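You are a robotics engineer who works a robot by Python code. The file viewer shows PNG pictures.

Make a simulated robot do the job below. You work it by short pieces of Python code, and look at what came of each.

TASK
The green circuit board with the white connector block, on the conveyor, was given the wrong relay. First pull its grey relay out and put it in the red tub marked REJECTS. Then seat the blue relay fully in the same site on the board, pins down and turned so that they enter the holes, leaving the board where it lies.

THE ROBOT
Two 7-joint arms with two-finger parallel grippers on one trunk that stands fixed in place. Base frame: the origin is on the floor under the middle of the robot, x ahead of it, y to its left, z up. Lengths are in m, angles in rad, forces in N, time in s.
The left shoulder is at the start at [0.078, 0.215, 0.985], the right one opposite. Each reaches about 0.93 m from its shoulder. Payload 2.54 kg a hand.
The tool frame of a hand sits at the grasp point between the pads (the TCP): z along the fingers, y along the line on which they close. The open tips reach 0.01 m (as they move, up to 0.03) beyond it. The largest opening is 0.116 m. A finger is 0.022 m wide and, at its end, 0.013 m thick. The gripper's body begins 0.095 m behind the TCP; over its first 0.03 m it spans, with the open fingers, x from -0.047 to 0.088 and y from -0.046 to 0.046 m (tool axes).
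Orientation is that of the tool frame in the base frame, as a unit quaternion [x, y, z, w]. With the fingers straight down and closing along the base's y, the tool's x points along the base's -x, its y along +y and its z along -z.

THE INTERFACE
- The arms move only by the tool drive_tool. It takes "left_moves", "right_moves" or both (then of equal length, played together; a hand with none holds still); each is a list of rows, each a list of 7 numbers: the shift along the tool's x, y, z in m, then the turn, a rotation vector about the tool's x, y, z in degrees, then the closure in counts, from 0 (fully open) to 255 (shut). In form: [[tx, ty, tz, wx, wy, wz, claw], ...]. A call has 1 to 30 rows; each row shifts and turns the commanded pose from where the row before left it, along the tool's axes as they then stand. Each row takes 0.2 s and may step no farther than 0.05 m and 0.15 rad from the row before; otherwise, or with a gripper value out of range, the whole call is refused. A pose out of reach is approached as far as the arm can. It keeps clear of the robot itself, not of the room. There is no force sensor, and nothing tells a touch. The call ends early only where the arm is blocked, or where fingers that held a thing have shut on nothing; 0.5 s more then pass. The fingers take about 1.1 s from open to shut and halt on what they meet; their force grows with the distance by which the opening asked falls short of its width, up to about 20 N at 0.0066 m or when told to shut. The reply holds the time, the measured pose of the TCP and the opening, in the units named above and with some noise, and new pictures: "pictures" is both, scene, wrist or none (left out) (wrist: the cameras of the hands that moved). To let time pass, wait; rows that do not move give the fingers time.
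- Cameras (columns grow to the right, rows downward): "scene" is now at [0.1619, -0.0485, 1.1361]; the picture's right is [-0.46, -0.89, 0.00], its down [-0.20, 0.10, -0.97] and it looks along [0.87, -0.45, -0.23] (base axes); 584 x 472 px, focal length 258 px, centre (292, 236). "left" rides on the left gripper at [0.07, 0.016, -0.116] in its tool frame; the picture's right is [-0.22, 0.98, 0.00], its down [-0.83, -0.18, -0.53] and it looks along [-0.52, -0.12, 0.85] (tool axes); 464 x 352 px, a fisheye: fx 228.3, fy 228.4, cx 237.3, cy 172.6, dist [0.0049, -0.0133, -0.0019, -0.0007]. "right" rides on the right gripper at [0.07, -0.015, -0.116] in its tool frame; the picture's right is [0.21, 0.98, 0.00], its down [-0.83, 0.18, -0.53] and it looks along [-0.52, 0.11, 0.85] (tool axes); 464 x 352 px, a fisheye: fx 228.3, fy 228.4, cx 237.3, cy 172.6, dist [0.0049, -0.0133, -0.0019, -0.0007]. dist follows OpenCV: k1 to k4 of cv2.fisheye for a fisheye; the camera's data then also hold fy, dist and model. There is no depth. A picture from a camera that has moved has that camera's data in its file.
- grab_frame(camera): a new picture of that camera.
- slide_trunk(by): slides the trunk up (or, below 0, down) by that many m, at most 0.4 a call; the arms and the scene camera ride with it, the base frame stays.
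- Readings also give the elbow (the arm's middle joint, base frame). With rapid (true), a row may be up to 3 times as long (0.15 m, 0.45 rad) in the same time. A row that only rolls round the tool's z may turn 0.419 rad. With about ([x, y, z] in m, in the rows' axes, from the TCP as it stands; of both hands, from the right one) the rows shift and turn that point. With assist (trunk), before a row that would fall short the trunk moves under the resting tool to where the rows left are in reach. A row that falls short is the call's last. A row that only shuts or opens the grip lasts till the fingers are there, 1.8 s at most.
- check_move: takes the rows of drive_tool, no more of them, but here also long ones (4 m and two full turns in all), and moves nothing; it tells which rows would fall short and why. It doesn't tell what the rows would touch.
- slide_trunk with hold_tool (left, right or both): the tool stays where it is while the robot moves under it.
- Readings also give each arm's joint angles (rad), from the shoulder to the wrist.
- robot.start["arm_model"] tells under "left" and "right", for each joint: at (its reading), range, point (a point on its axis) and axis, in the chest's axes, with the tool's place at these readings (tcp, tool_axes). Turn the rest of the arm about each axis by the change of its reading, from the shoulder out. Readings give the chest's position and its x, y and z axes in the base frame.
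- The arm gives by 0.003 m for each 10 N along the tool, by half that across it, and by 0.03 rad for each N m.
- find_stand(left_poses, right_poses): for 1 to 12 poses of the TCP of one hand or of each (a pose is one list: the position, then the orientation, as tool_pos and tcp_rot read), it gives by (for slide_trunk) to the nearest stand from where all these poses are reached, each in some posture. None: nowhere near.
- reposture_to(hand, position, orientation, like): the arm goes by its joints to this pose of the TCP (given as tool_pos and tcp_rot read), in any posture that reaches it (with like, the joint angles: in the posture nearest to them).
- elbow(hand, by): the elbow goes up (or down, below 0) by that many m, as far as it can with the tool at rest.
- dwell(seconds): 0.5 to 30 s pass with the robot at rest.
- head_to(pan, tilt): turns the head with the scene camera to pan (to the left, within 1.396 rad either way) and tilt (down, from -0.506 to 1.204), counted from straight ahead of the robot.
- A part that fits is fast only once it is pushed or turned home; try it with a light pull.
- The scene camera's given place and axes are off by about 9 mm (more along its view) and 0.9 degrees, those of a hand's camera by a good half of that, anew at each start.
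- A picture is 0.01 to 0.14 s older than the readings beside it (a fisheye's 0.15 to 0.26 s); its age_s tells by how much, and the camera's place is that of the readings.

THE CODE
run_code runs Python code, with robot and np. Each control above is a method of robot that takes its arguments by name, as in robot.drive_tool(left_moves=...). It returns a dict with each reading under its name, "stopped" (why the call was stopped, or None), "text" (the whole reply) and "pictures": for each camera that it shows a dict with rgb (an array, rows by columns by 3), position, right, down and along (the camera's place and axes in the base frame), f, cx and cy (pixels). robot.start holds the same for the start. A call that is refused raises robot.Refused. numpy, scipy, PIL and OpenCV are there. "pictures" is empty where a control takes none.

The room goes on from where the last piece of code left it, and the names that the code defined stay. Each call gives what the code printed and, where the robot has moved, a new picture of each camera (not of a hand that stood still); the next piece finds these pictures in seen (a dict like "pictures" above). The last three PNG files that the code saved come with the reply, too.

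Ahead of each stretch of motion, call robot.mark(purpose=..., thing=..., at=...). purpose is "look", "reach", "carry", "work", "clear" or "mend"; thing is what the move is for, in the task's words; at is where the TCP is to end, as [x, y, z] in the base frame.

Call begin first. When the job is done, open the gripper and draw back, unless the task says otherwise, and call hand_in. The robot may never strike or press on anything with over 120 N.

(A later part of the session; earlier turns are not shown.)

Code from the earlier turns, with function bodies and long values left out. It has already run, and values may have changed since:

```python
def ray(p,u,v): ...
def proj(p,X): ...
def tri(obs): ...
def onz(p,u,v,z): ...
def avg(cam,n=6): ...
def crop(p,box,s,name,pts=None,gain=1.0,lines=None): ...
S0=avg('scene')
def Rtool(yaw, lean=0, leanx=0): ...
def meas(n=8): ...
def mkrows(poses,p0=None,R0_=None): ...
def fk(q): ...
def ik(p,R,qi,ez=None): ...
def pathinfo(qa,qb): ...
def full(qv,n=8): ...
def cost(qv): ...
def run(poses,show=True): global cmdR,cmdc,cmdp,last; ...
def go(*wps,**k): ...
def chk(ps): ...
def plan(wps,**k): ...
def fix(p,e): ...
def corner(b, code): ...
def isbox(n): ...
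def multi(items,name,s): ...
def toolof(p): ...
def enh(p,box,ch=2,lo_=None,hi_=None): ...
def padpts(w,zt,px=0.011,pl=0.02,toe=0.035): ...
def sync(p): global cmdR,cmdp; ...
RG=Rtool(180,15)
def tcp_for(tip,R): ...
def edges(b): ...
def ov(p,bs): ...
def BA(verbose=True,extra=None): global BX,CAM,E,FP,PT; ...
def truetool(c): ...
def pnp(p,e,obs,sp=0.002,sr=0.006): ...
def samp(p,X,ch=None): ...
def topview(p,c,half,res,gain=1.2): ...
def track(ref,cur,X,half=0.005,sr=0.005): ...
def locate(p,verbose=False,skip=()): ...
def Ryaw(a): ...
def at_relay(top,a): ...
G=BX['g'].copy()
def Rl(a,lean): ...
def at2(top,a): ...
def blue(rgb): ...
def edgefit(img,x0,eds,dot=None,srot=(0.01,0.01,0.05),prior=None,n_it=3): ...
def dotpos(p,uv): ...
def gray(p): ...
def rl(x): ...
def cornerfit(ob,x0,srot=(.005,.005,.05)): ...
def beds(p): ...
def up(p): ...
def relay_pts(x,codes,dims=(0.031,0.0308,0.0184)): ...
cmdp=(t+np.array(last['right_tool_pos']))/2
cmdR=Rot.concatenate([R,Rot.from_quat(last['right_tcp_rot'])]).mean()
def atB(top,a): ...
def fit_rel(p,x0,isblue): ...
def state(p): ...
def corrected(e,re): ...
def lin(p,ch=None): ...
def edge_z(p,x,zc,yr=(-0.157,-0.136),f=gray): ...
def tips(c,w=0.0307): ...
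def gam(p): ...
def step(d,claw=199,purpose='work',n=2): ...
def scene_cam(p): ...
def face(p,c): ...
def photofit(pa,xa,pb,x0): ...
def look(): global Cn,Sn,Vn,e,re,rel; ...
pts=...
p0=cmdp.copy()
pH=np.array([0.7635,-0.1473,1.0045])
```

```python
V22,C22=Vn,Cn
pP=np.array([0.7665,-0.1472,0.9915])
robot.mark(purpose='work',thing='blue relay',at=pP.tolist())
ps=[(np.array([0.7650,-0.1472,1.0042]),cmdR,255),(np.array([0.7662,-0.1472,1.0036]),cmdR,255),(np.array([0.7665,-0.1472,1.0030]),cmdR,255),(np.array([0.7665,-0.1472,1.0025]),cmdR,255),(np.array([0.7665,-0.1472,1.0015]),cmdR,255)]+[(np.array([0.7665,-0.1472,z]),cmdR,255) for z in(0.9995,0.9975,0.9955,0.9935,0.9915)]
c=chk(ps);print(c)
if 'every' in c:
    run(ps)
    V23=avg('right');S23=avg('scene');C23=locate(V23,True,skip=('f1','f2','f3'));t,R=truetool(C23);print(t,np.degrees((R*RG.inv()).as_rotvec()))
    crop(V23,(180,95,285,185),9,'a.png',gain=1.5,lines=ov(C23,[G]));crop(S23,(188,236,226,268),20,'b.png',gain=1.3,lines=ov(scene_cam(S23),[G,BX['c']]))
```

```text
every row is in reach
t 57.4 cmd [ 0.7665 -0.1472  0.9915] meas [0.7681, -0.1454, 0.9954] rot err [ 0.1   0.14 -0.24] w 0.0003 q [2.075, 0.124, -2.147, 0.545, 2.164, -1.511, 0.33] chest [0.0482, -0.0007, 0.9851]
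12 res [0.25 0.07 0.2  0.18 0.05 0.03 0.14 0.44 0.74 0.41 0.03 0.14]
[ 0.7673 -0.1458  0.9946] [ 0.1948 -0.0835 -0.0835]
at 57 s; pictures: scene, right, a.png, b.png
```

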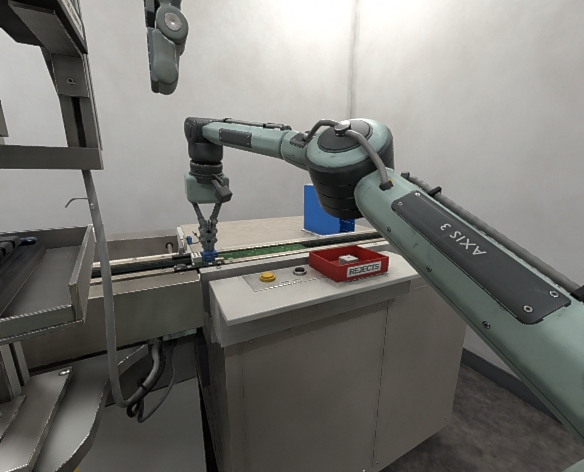

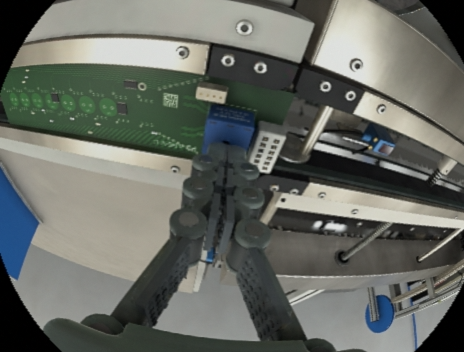

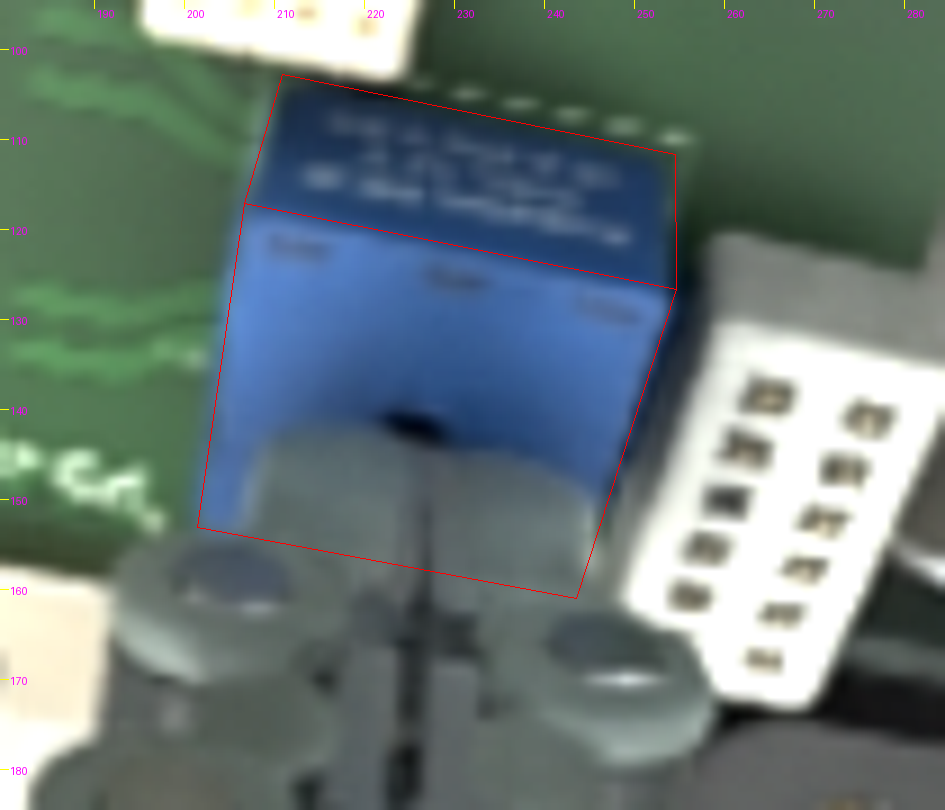

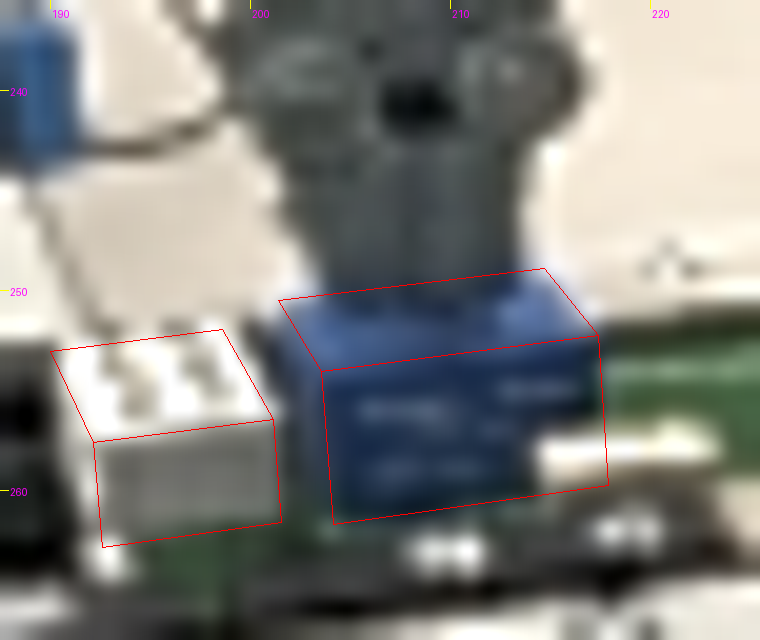

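```python
p0=cmdp.copy()
robot.mark(purpose='work',thing='blue relay',at=(p0+[0,0,-0.004]).tolist())
run([(p0+[0,0,-0.002],cmdR,255),(p0+[0,0,-0.004],cmdR,255),(p0+[0,0,-0.004],cmdR,255)])
V24=avg('right');C24=locate(V24,False,skip=('f1','f2','f3'));print(truetool(C24)[0])
pT=np.array([0.7545,-0.1474,0.9908])
robot.mark(purpose='reach',thing='blue relay',at=pT.tolist())
run([(np.array([0.766,-0.1473,0.995]),cmdR,255),(np.array([0.764,-0.1473,1.001]),cmdR,255)]+[(np.array(p),cmdR,168) for p in((0.762,-0.1474,1.003),(0.760,-0.1474,1.004),(0.758,-0.1474,1.004),(0.7565,-0.1474,1.0035),(0.7555,-0.1474,1.002),(0.755,-0.1474,0.999),(0.7545,-0.1474,0.995),pT)])
look()
```

```text
t 58.0 cmd [ 0.7665 -0.1472  0.9875] meas [0.7678, -0.1455, 0.9954] rot err [ 0.22 -0.43 -0.23] w 0.0003 q [2.08, 0.134, -2.145, 0.569, 2.159, -1.497, 0.34] chest [0.0478, -0.0006, 0.9852]
[ 0.7667 -0.1459  0.9945]
t 60.5 cmd [ 0.7545 -0.1474  0.9908] meas [0.7566, -0.1467, 0.9921] rot err [ 0.09  0.27 -0.13] w 0.04 q [2.108, 0.185, -2.129, 0.681, 2.138, -1.484, 0.391] chest [0.0485, -0.0008, 0.985]
tool [ 0.7555 -0.1471  0.9927] rot [0.06 0.03 0.  ] 
 dot at 0 [ 0.25 -0.25  0.  ] scene h [-0.0, 0.36, -0.11, 0.01] -> h,x 0.05 0.05 
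 photo rel [ 0.0086 -0.0002 -0.0268 -0.0011  0.7089] relay-site [ 0.09 -0.49  0.52]
 board [[0.29, 0.09], [0.23, 0.09], [0.2, 0.08]]
at 60 s; pictures: scene, right, a.png
```

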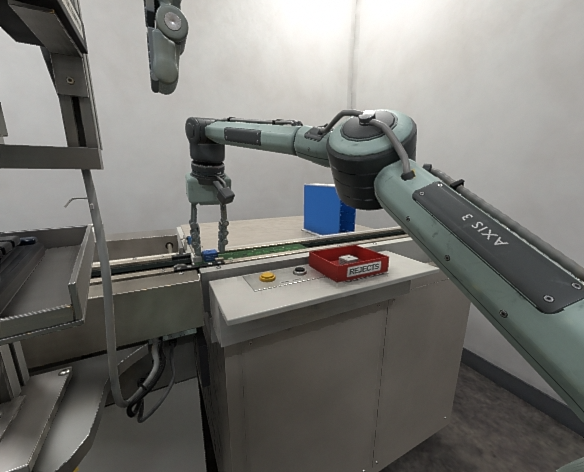

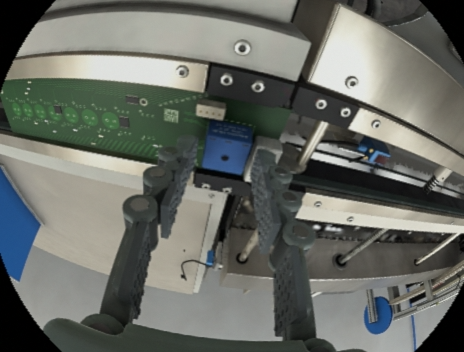

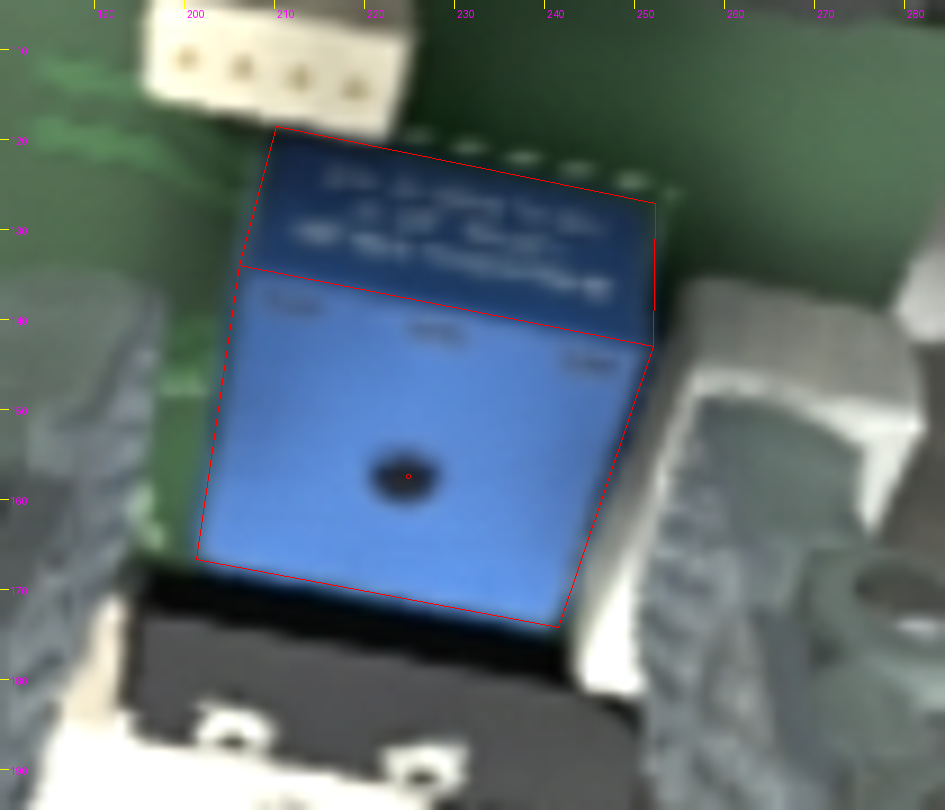

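```python
robot.mark(purpose='work',thing='blue relay',at=(cmdp+[0,0,0.004]).tolist())
run([(cmdp,cmdR,194)])
step([0.5,0,4.0],claw=194,n=3)
```

```text
t 61.3 cmd [ 0.7545 -0.1474  0.9908] meas [0.7566, -0.1469, 0.9921] rot err [ 0.09  0.27 -0.13] w 0.0307 q [2.108, 0.185, -2.129, 0.681, 2.138, -1.484, 0.391] chest [0.0485, -0.0008, 0.985]
t 62.4 cmd [ 0.755  -0.1474  0.9948] meas [0.757, -0.1465, 0.9971] rot err [ 0.09  0.16 -0.13] w 0.0307 q [2.108, 0.176, -2.124, 0.661, 2.136, -1.496, 0.384] chest [0.0485, -0.0008, 0.985]
tool [ 0.7558 -0.1468  0.9954] rot [ 0.04 -0.01 -0.02] 
 dot at 0 [3.99 0.31 0.  ] scene h [3.56, 4.41, 4.25, 4.52] -> h,x 4.35 -0.6 
 photo rel [ 0.009  -0.0001 -0.0269 -0.0132  0.8914] relay-site [ 0.82 -0.05  3.19]
 board [[0.32, -0.05], [0.28, 0.16], [0.19, 0.16]]
at 62 s; pictures: scene, right, a.png
```

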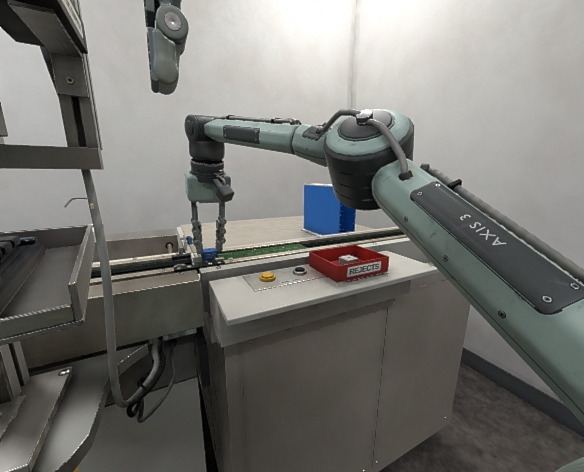

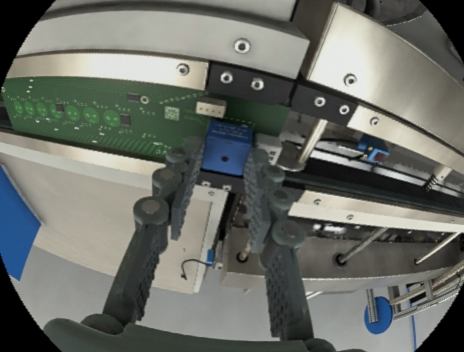

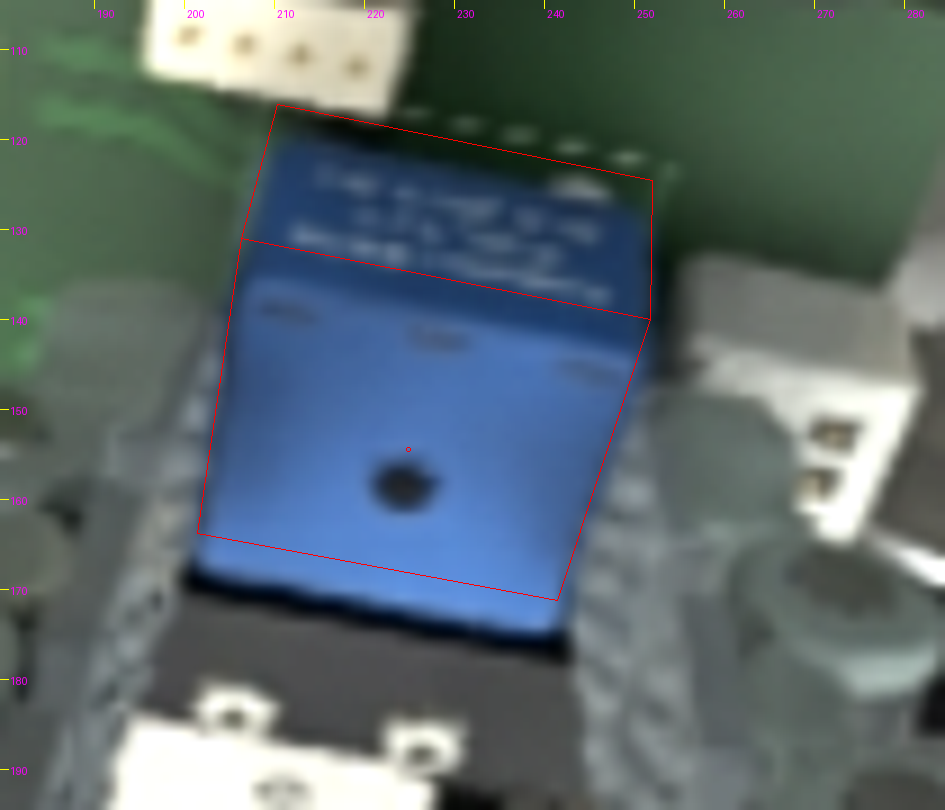

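```python
p0=cmdp.copy()
robot.mark(purpose='work',thing='blue relay',at=p0.tolist())
run([(p0+[dx/1000,0,dz/1000],cmdR,194) for dx,dz in((0,2.5),(0,5.5),(0,8),(0,8.5),(0,7),(-.1,4),(-.2,1.5),(-.3,0))]);look()
```

```text
t 64.3 cmd [ 0.7547 -0.1474  0.9948] meas [0.7566, -0.1466, 0.9967] rot err [ 0.1   0.16 -0.24] w 0.0307 q [2.107, 0.18, -2.115, 0.668, 2.128, -1.496, 0.389] chest [0.0484, -0.0008, 0.985]
tool [ 0.7555 -0.1467  0.9957] rot [ 0.16 -0.03  0.02] 
 dot at 0 [4.07 0.42 0.  ] scene h [3.77, 4.07, 3.57, 3.85] -> h,x 3.81 0.04 
 photo rel [ 0.0092 -0.0001 -0.027  -0.0136  0.9111] relay-site [0.71 0.07 3.33]
 board [[0.28, -0.06], [0.26, 0.09], [0.21, 0.13]]
at 64 s; pictures: scene, a.png
```

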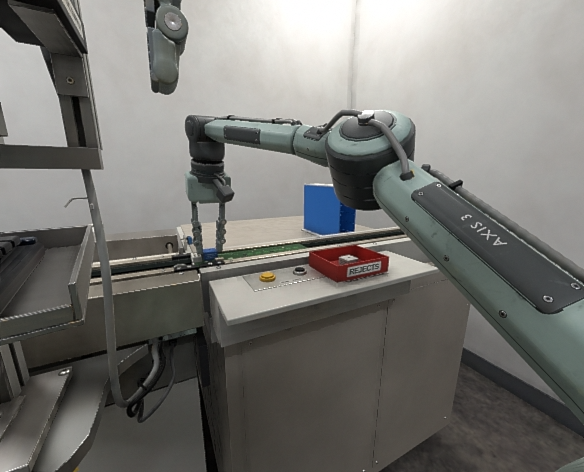

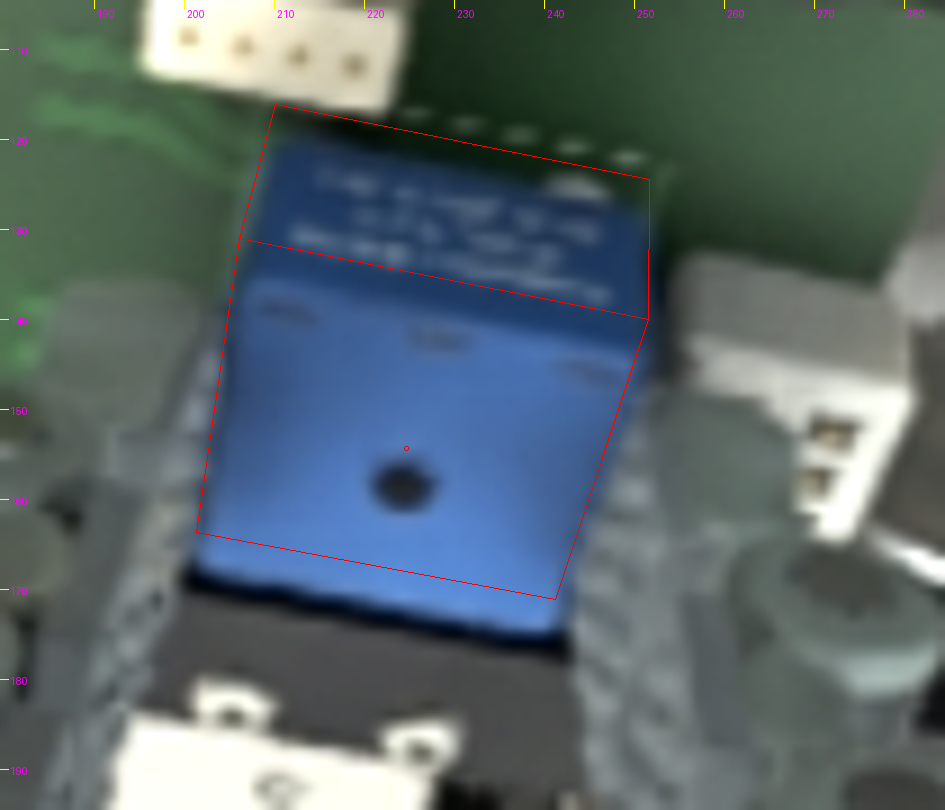

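```python
p0=cmdp.copy()
robot.mark(purpose='work',thing='blue relay',at=(p0+[0.0002,-0.0003,-0.005]).tolist())
run([(p0+np.array(d)/1000,cmdR,194) for d in((0,-.2,-.8),(.1,-.3,-1.8),(.2,-.3,-3),(.2,-.3,-4),(.2,-.3,-5))]);look()
```

```text
t 65.7 cmd [ 0.7549 -0.1477  0.9898] meas [0.7559, -0.146, 0.9937] rot err [ 0.22 -0.2  -0.23] w 0.0307 q [2.11, 0.19, -2.114, 0.689, 2.122, -1.484, 0.4] chest [0.0478, -0.0006, 0.9851]
tool [ 0.7548 -0.1467  0.9956] rot [ 0.15 -0.46 -0.02] 
 dot at 0 [3.63 0.4  0.  ] scene h [2.98, 3.75, 3.76, 3.95] -> h,x 3.69 -0.29 
 photo rel [ 0.009  -0.0001 -0.0267 -0.0086  0.918 ] relay-site [0.05 0.1  3.64]
 board [[0.35, 0.02], [0.28, 0.04], [0.1, -0.05]]
at 66 s; pictures: scene, a.png
```

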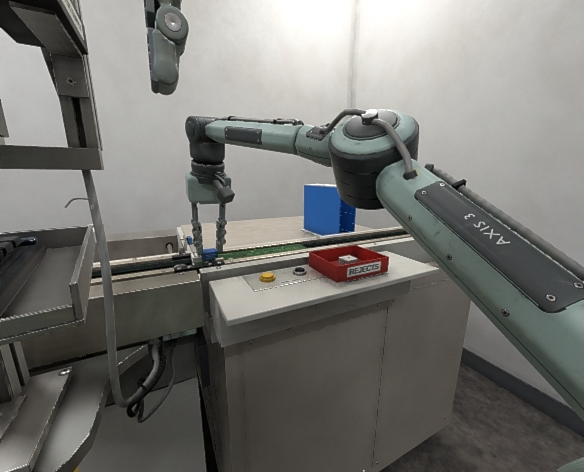

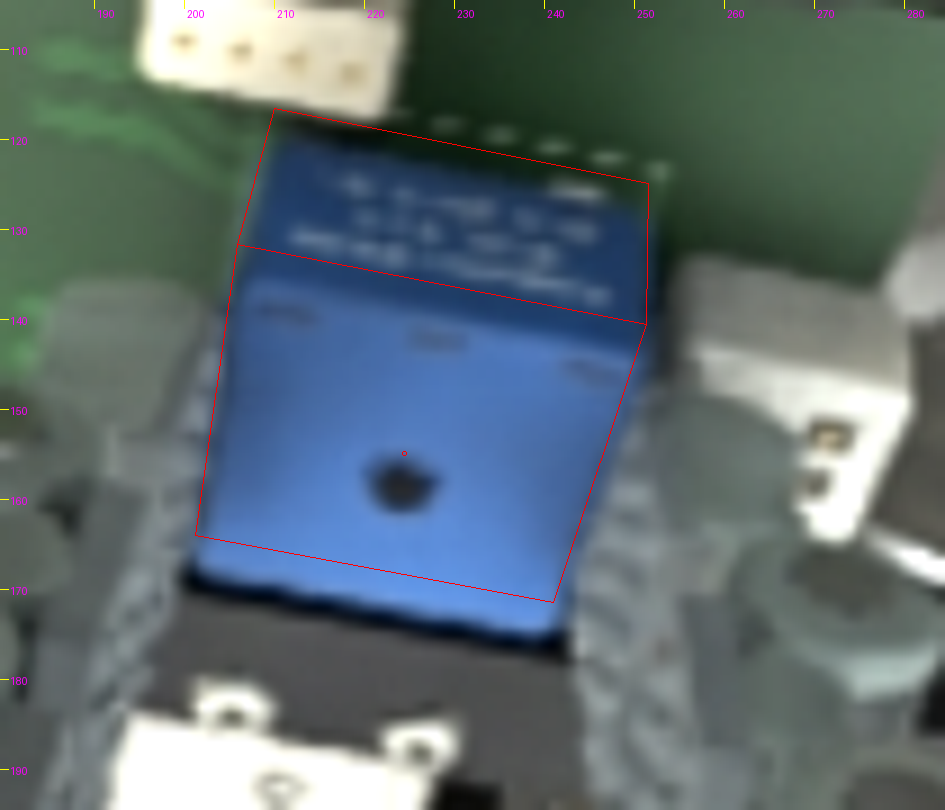

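```python
p0=cmdp.copy()
robot.mark(purpose='work',thing='blue relay',at=(p0+[0.0013,-0.0003,0.001]).tolist())
run([(p0+np.array(d)/1000,cmdR,194) for d in((.3,-.2,1.5),(.6,-.3,1.6),(.9,-.3,1.4),(1.1,-.3,1.2),(1.3,-.3,1.0))]);look()
```

```text
t 66.9 cmd [ 0.7562 -0.148   0.9908] meas [0.7562, -0.1466, 0.9943] rot err [ 0.09  0.14 -0.13] w 0.0307 q [2.1, 0.178, -2.11, 0.658, 2.122, -1.497, 0.386] chest [0.0477, -0.0007, 0.9851]
tool [ 0.7557 -0.1465  0.9951] rot [ 0.04  0.09 -0.04] 
 dot at 0 [4.16 0.36 0.  ] scene h [3.75, 4.06, 3.77, 3.95] -> h,x 3.86 0.06 
 photo rel [ 0.0094 -0.0002 -0.0266 -0.0049  0.9374] relay-site [1.04 0.05 3.19]
 board [[0.4, 0.05], [0.34, 0.01], [0.17, 0.0]]
at 67 s; pictures: scene, a.png
```

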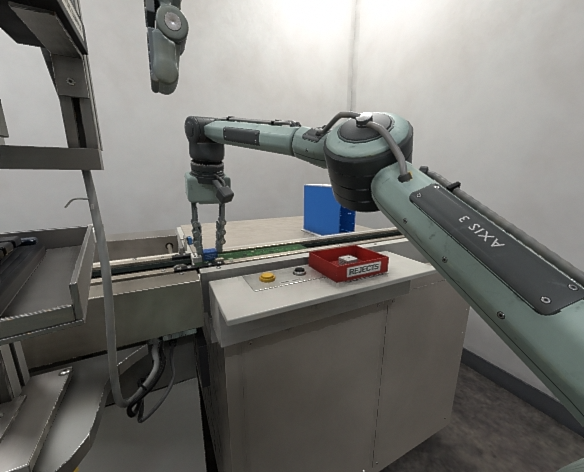

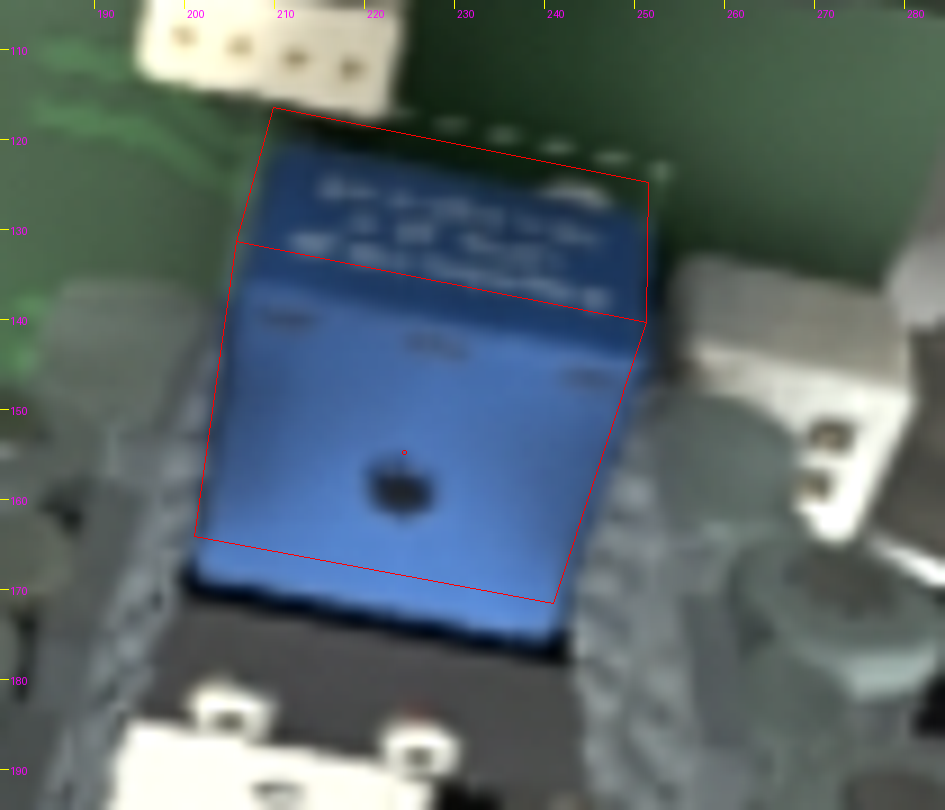

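```python
step([0.1,-0.6,0],claw=194,n=4)
```

```text
t 67.8 cmd [ 0.7563 -0.1486  0.9908] meas [0.7572, -0.1467, 0.9946] rot err [ 0.33 -0.08 -0.21] w 0.0307 q [2.103, 0.185, -2.108, 0.67, 2.121, -1.492, 0.389] chest [0.048, -0.0005, 0.9851]
tool [ 0.7562 -0.1473  0.9949] rot [ 0.36 -0.22  0.04] 
 dot at 0 [ 4.96 -0.08  0.  ] scene h [3.89, 4.18, 3.87, 3.99] -> h,x 3.69 1.05 
 photo rel [ 0.0099 -0.0001 -0.0271 -0.0032  0.9906] relay-site [ 2.19 -0.51  2.57]
 board [[0.35, -0.02], [0.23, 0.13], [0.13, 0.21]]
at 68 s; pictures: scene, a.png
```

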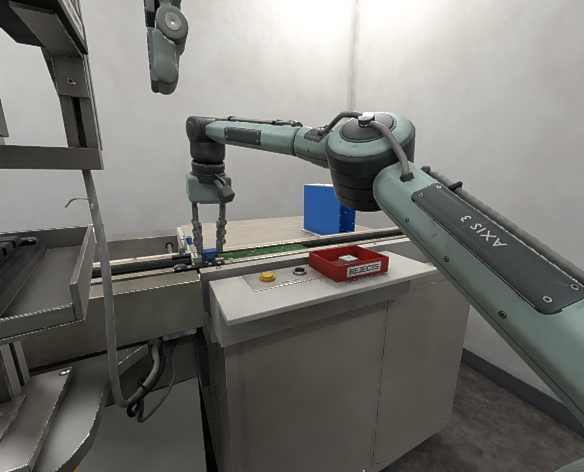

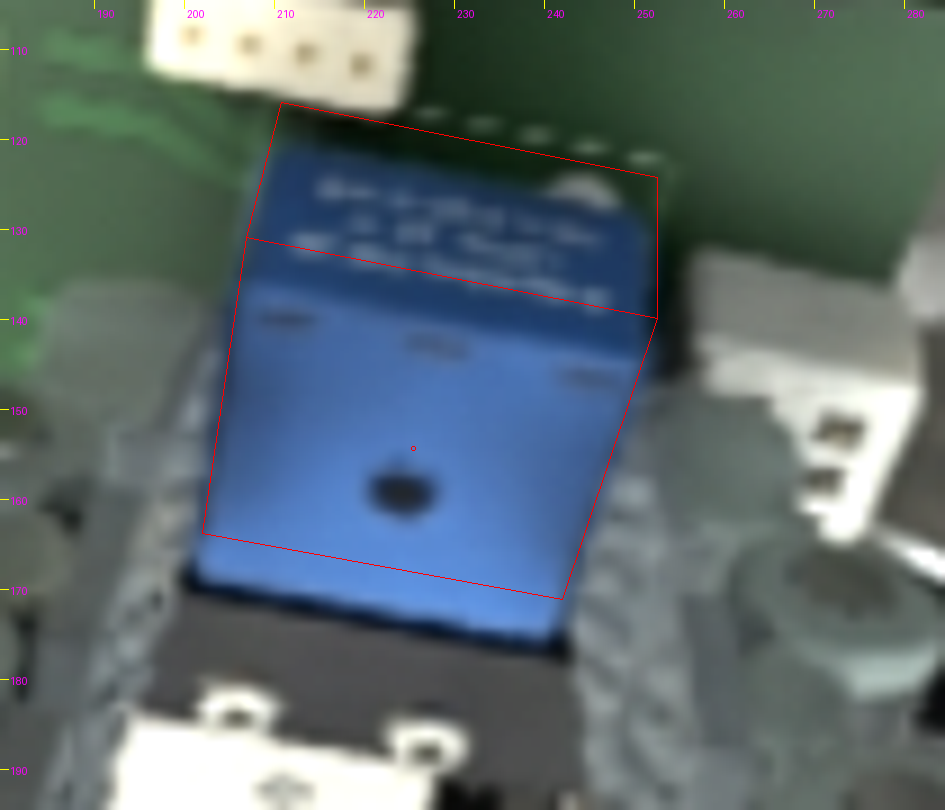

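```python
step([-1.7,0.25,0.4],claw=194,n=7)
```

```text
t 69.3 cmd [ 0.7546 -0.1483  0.9912] meas [0.757, -0.1468, 0.9946] rot err [ 0.32 -0.2  -0.1 ] w 0.0307 q [2.105, 0.192, -2.107, 0.681, 2.121, -1.485, 0.393] chest [0.0481, -0.0004, 0.9851]
tool [ 0.7561 -0.1474  0.995 ] rot [ 0.36 -0.35  0.06] 
 dot at 0 [ 4.93 -0.09  0.  ] scene h [3.75, 4.05, 3.75, 4.02] -> h,x 3.57 1.14 
 photo rel [ 0.0099 -0.0001 -0.0271 -0.0026  0.9975] relay-site [ 2.12 -0.52  2.59]
 board [[0.36, -0.06], [0.28, 0.08], [0.22, 0.23]]
at 69 s; pictures: scene, a.png
```

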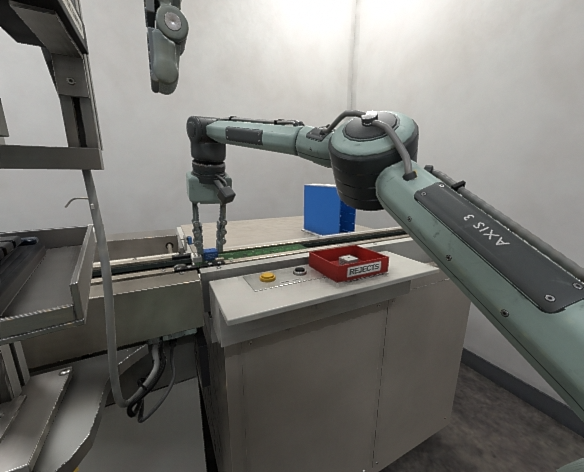

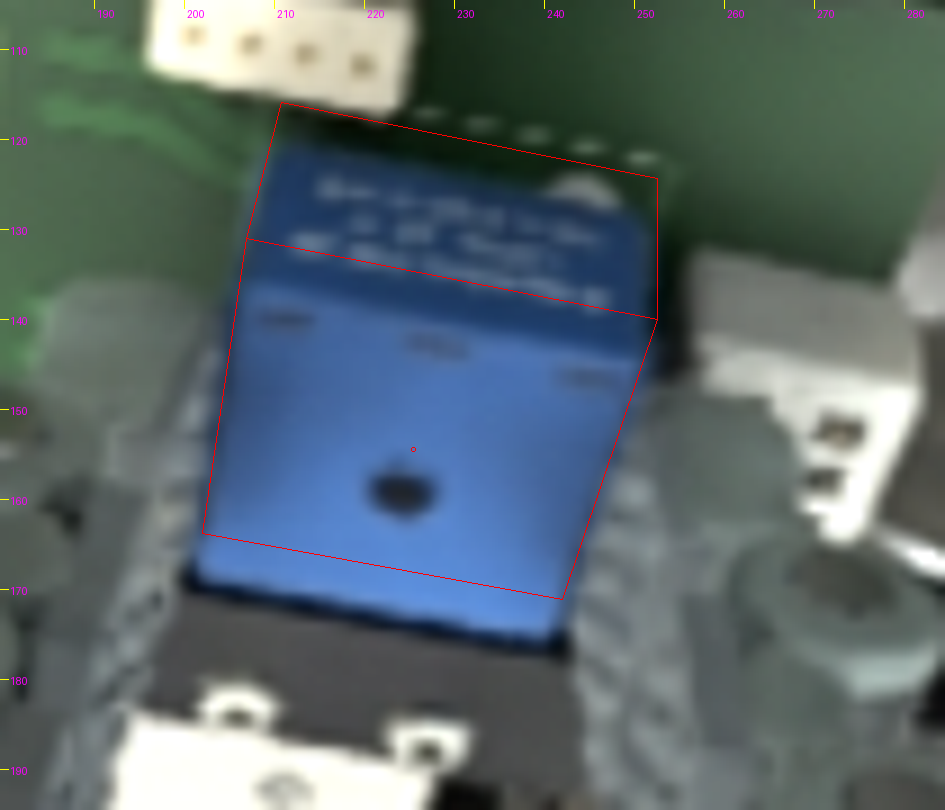

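```python
step([-0.7,0.1,0.7],claw=194,n=5)
```

```text
t 70.4 cmd [ 0.7539 -0.1482  0.9919] meas [0.7544, -0.1477, 0.9935] rot err [ 0.1   0.14 -0.24] w 0.0307 q [2.105, 0.192, -2.108, 0.688, 2.117, -1.491, 0.396] chest [0.0485, -0.0008, 0.985]
tool [ 0.754  -0.1474  0.9916] rot [ 0.21 -0.06  0.28] 
 dot at 0 [-0.33 -0.37  0.  ] scene h [0.78, 1.69, 1.16, 1.39] -> h,x 1.95 -2.47 
 photo rel [ 0.0084 -0.0002 -0.0248 -0.001   0.7164] relay-site [-1.59 -0.6   1.49]
 board [[-0.64, -0.05], [-0.57, -0.03], [-0.54, 0.26]]
at 70 s; pictures: scene, a.png
```

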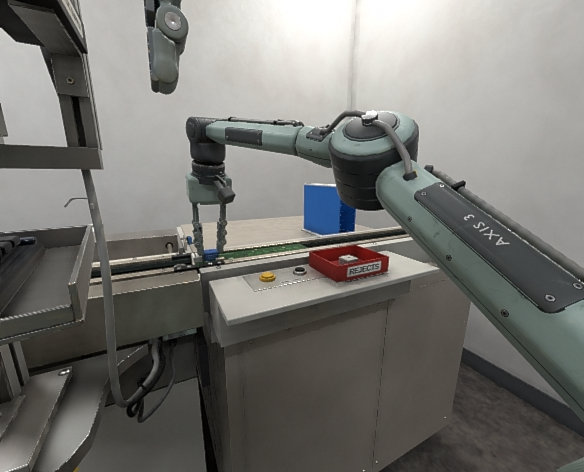

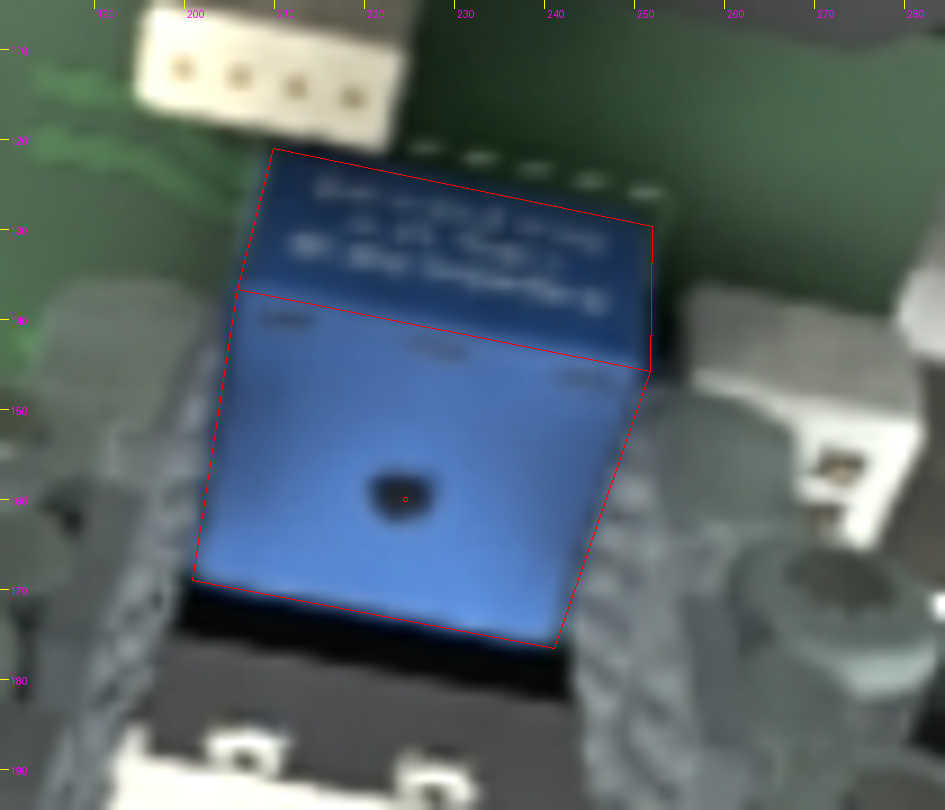

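```python
p0=cmdp.copy()
robot.mark(purpose='work',thing='blue relay',at=(p0+[0.001,0,-0.002]).tolist())
run([(p0+np.array(d)/1000,cmdR,194) for d in((.6,.1,-1.2),(1.1,.2,-2.4))])
p0=cmdp.copy();pH=np.array([0.7635,-0.1478,1.0035])
robot.mark(purpose='reach',thing='blue relay (its top, to press it home)',at=pH.tolist())
run([(p0+[0,0,0.0015],cmdR,172)]*3+[(p0+[0,0,0.005],cmdR,172),(p0+[0.003,0,0.011],cmdR,172),(pH,cmdR,172)]);look()
```

```text
t 71.1 cmd [ 0.755  -0.148   0.9895] meas [0.7549, -0.1494, 0.9907] rot err [ 0.1   0.03 -0.24] w 0.0307 q [2.115, 0.187, -2.145, 0.689, 2.152, -1.475, 0.391] chest [0.0483, -0.0007, 0.985]
t 72.8 cmd [ 0.7635 -0.1478  1.0035] meas [0.7647, -0.1468, 1.0046] rot err [ 0.1   0.14 -0.24] w 0.0376 q [2.082, 0.12, -2.128, 0.524, 2.152, -1.539, 0.321] chest [0.0485, -0.0009, 0.985]
tool [ 0.7639 -0.148   1.0047] rot [0.39 0.06 0.13] 
 dot at 0 [ 0.15 -1.6   0.  ] scene h [-1.14, -0.17, -0.3, -0.11] -> h,x -0.6 0.61 
 photo rel [ 0.001  -0.0007 -0.0405  0.0012  0.9367] relay-site [ 0.86 -1.67 -1.13]
 board [[0.23, -1.21], [0.2, -1.09], [0.18, -1.0]]
at 73 s; pictures: scene, right, a.png
```

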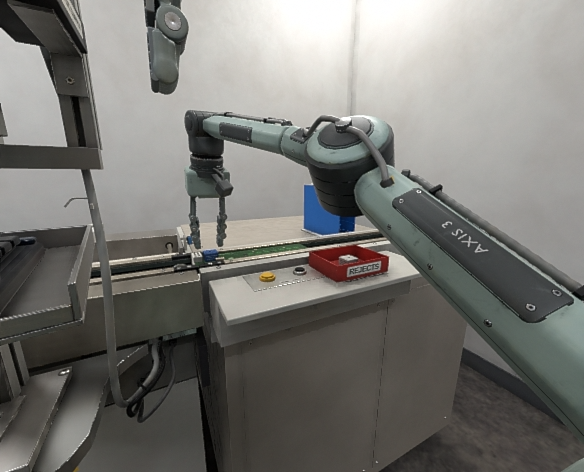

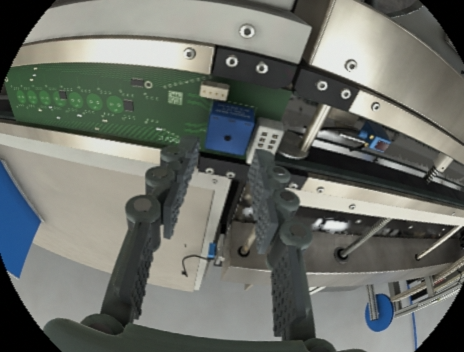

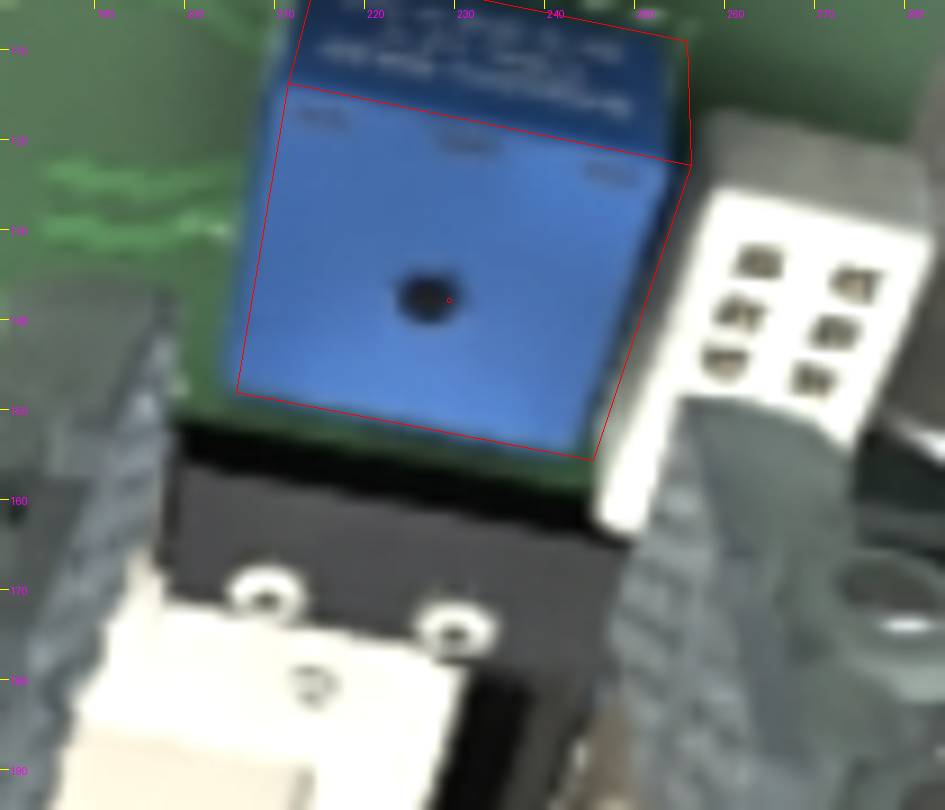

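```python
y=-0.1492
ps=[(np.array(p),cmdR,255) for p in((0.7645,-0.1483,1.0032),(0.7652,-0.1488,1.0027),(0.7656,y,1.002),(0.7658,y,1.001),(0.7658,y,0.9995))]+[(np.array([0.7660,y,z]),cmdR,255) for z in(0.997,0.9945,0.992,0.9895,0.9873,0.9855,0.9855)]
c=chk(ps);print(c)
if 'every' in c:
    robot.mark(purpose='work',thing='blue relay',at=ps[-1][0].tolist())
    run(ps)
    V25=avg('right');C25=locate(V25,True,skip=('f1','f2','f3','qr','beige','ring','chip'));t,R=truetool(C25);print(t,np.degrees((R*RG.inv()).as_rotvec()))
    crop(V25,(180,95,285,185),9,'a.png',gain=1.5,lines=ov(C25,[G+[0.0002,-0.0012,0,0,0,0,0]]))
```

```text
every row is in reach
t 75.2 cmd [ 0.766  -0.1492  0.9855] meas [0.7661, -0.1488, 0.9939] rot err [ 0.1  -0.31 -0.24] w 0.0001 q [2.075, 0.145, -2.121, 0.572, 2.135, -1.504, 0.34] chest [0.0475, -0.0006, 0.9852]
8 res [0.06 0.09 0.06 0.08 0.04 0.   0.07 0.11]
[ 0.766  -0.149   0.9945] [ 0.3177 -0.4458  0.1197]
at 75 s; pictures: scene, right, a.png
```

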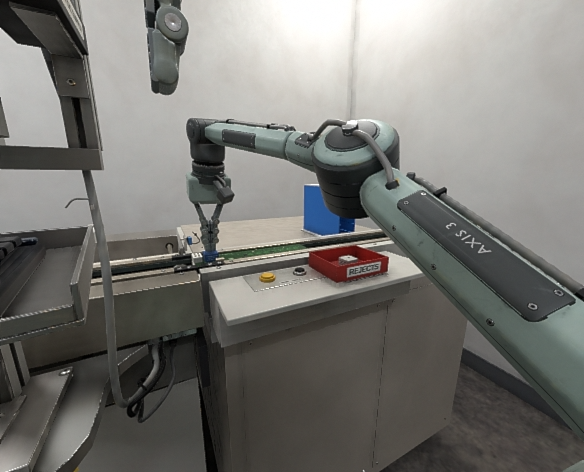

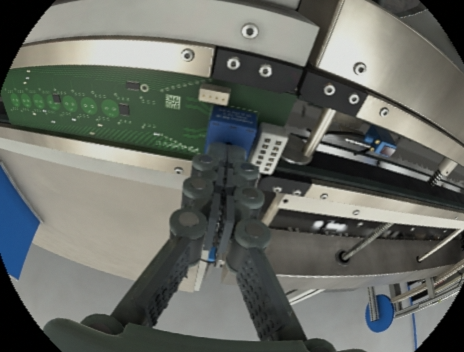

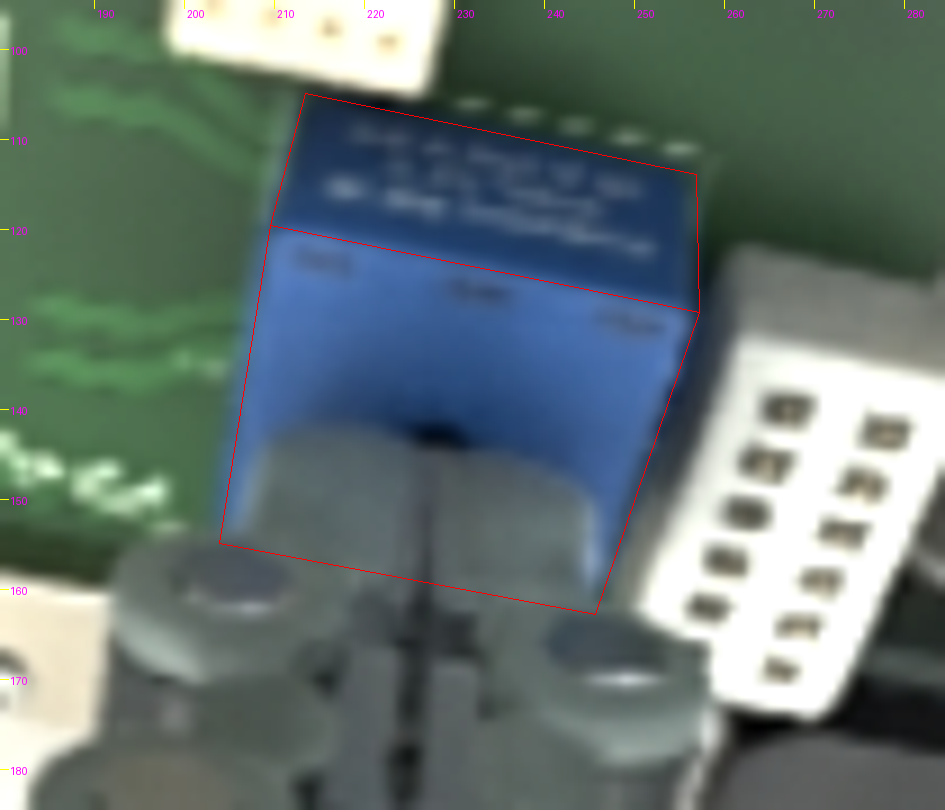

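```python
pE=np.array([0.67,-0.165,1.08]);RE=Rtool(180,20)
ps0=[(np.array([0.766,y,0.993]),cmdR,255),(np.array([0.7645,y,1.002]),cmdR,255)]
sv=cmdp.copy();cmdp=ps0[-1][0]
ps1=plan([((0.75,-0.151,1.025),Rtool(180,16),0),(pE,RE,0)],v=0.018,ease=True);cmdp=sv
c=chk(ps0+ps1);print(c)
if 'every' in c:
    robot.mark(purpose='clear',thing='blue relay',at=pE.tolist())
    run(ps0+ps1)
    VE=avg('right');SE=avg('scene')
    print([float(edge_z(SE,G[0]+dx,G[2],yr=(-.157,-.139),f=f)) for dx in(-.0155,.0155) for f in(gray,lin)])
    multi([(S0,(180,235,250,280),dict(gain=1.3)),(SE,(180,235,250,280),dict(gain=1.3))],'a.png',10)
    multi([(S0,(250,230,400,295)),(SE,(250,230,400,295))],'b.png',5)
    uu,vv=proj(fix(VE,E[0]),G[:3])[0].astype(int);crop(VE,(uu-55,vv-45,uu+55,vv+35),9,'c.png',gain=1.3)
```

```text
every row is in reach
t 77.9 cmd [ 0.67  -0.165  1.08 ] meas [0.6699, -0.1639, 1.0814] rot err [ 0.06 -0.04 -0.34] w 0.1158 q [2.41, 0.394, -2.131, 1.127, 2.131, -1.471, 0.581] chest [0.0478, -0.0004, 0.9864]
[-0.18, 0.09, 0.04, 0.2]
at 78 s; pictures: scene, right, a.png, b.png, c.png
```

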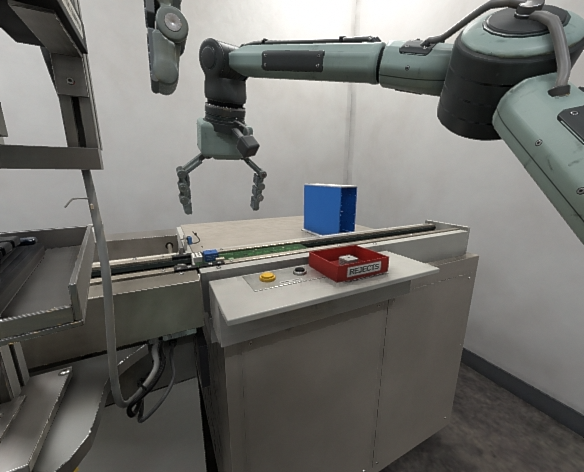

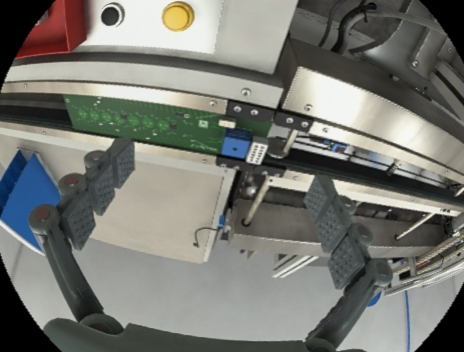

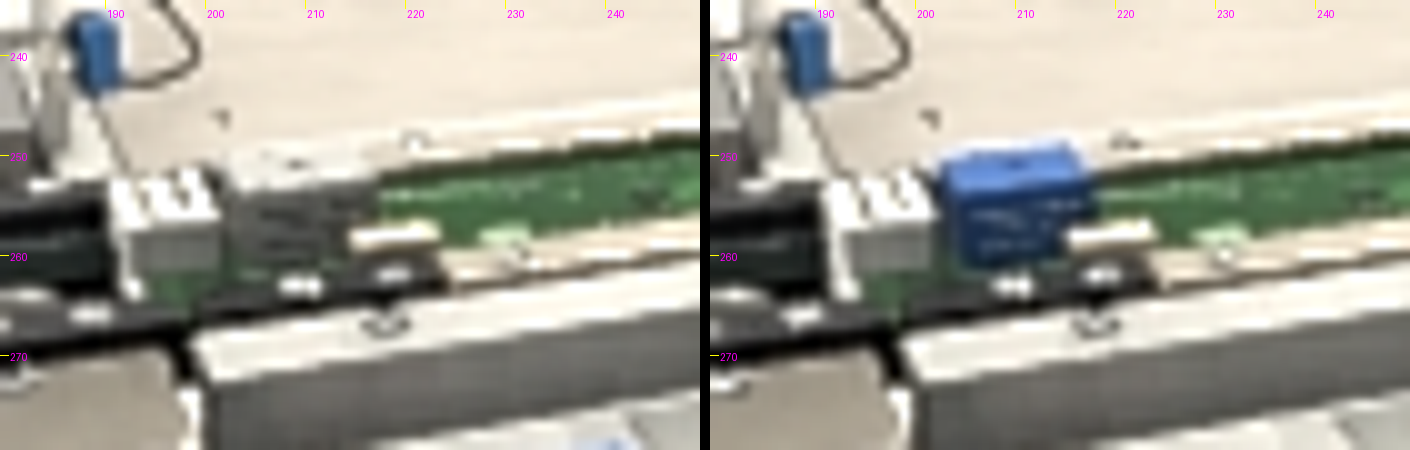

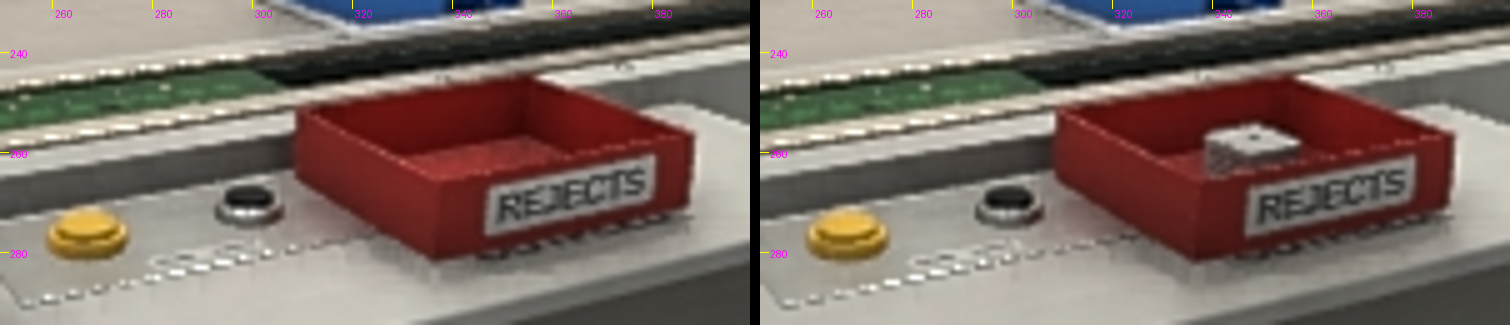

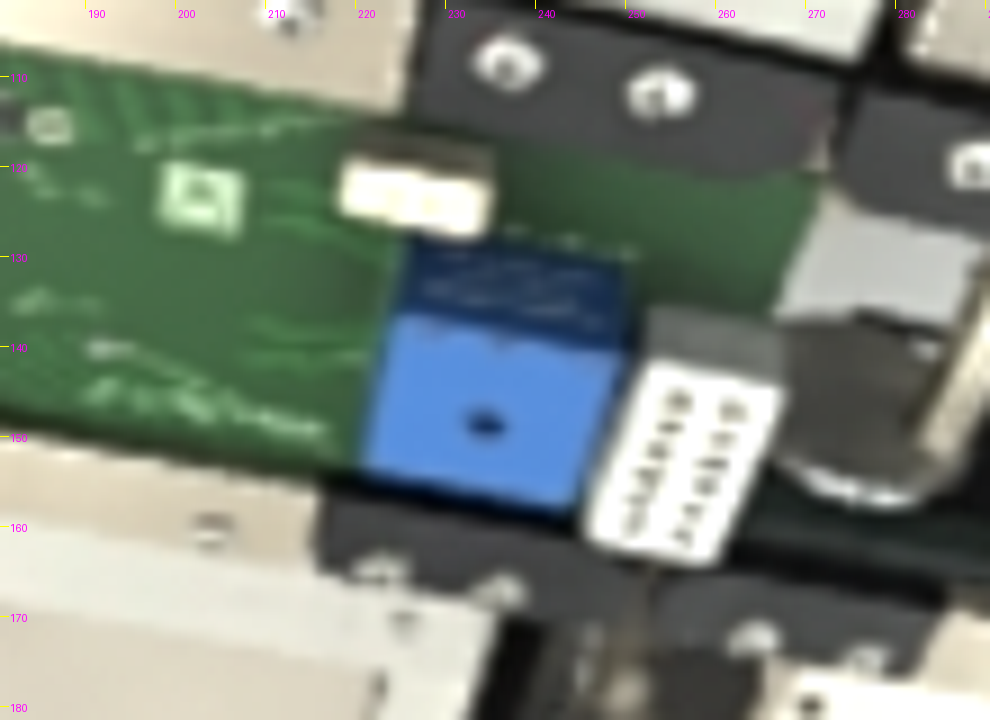

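Request:
hand_in()

```text
Handed in.
```

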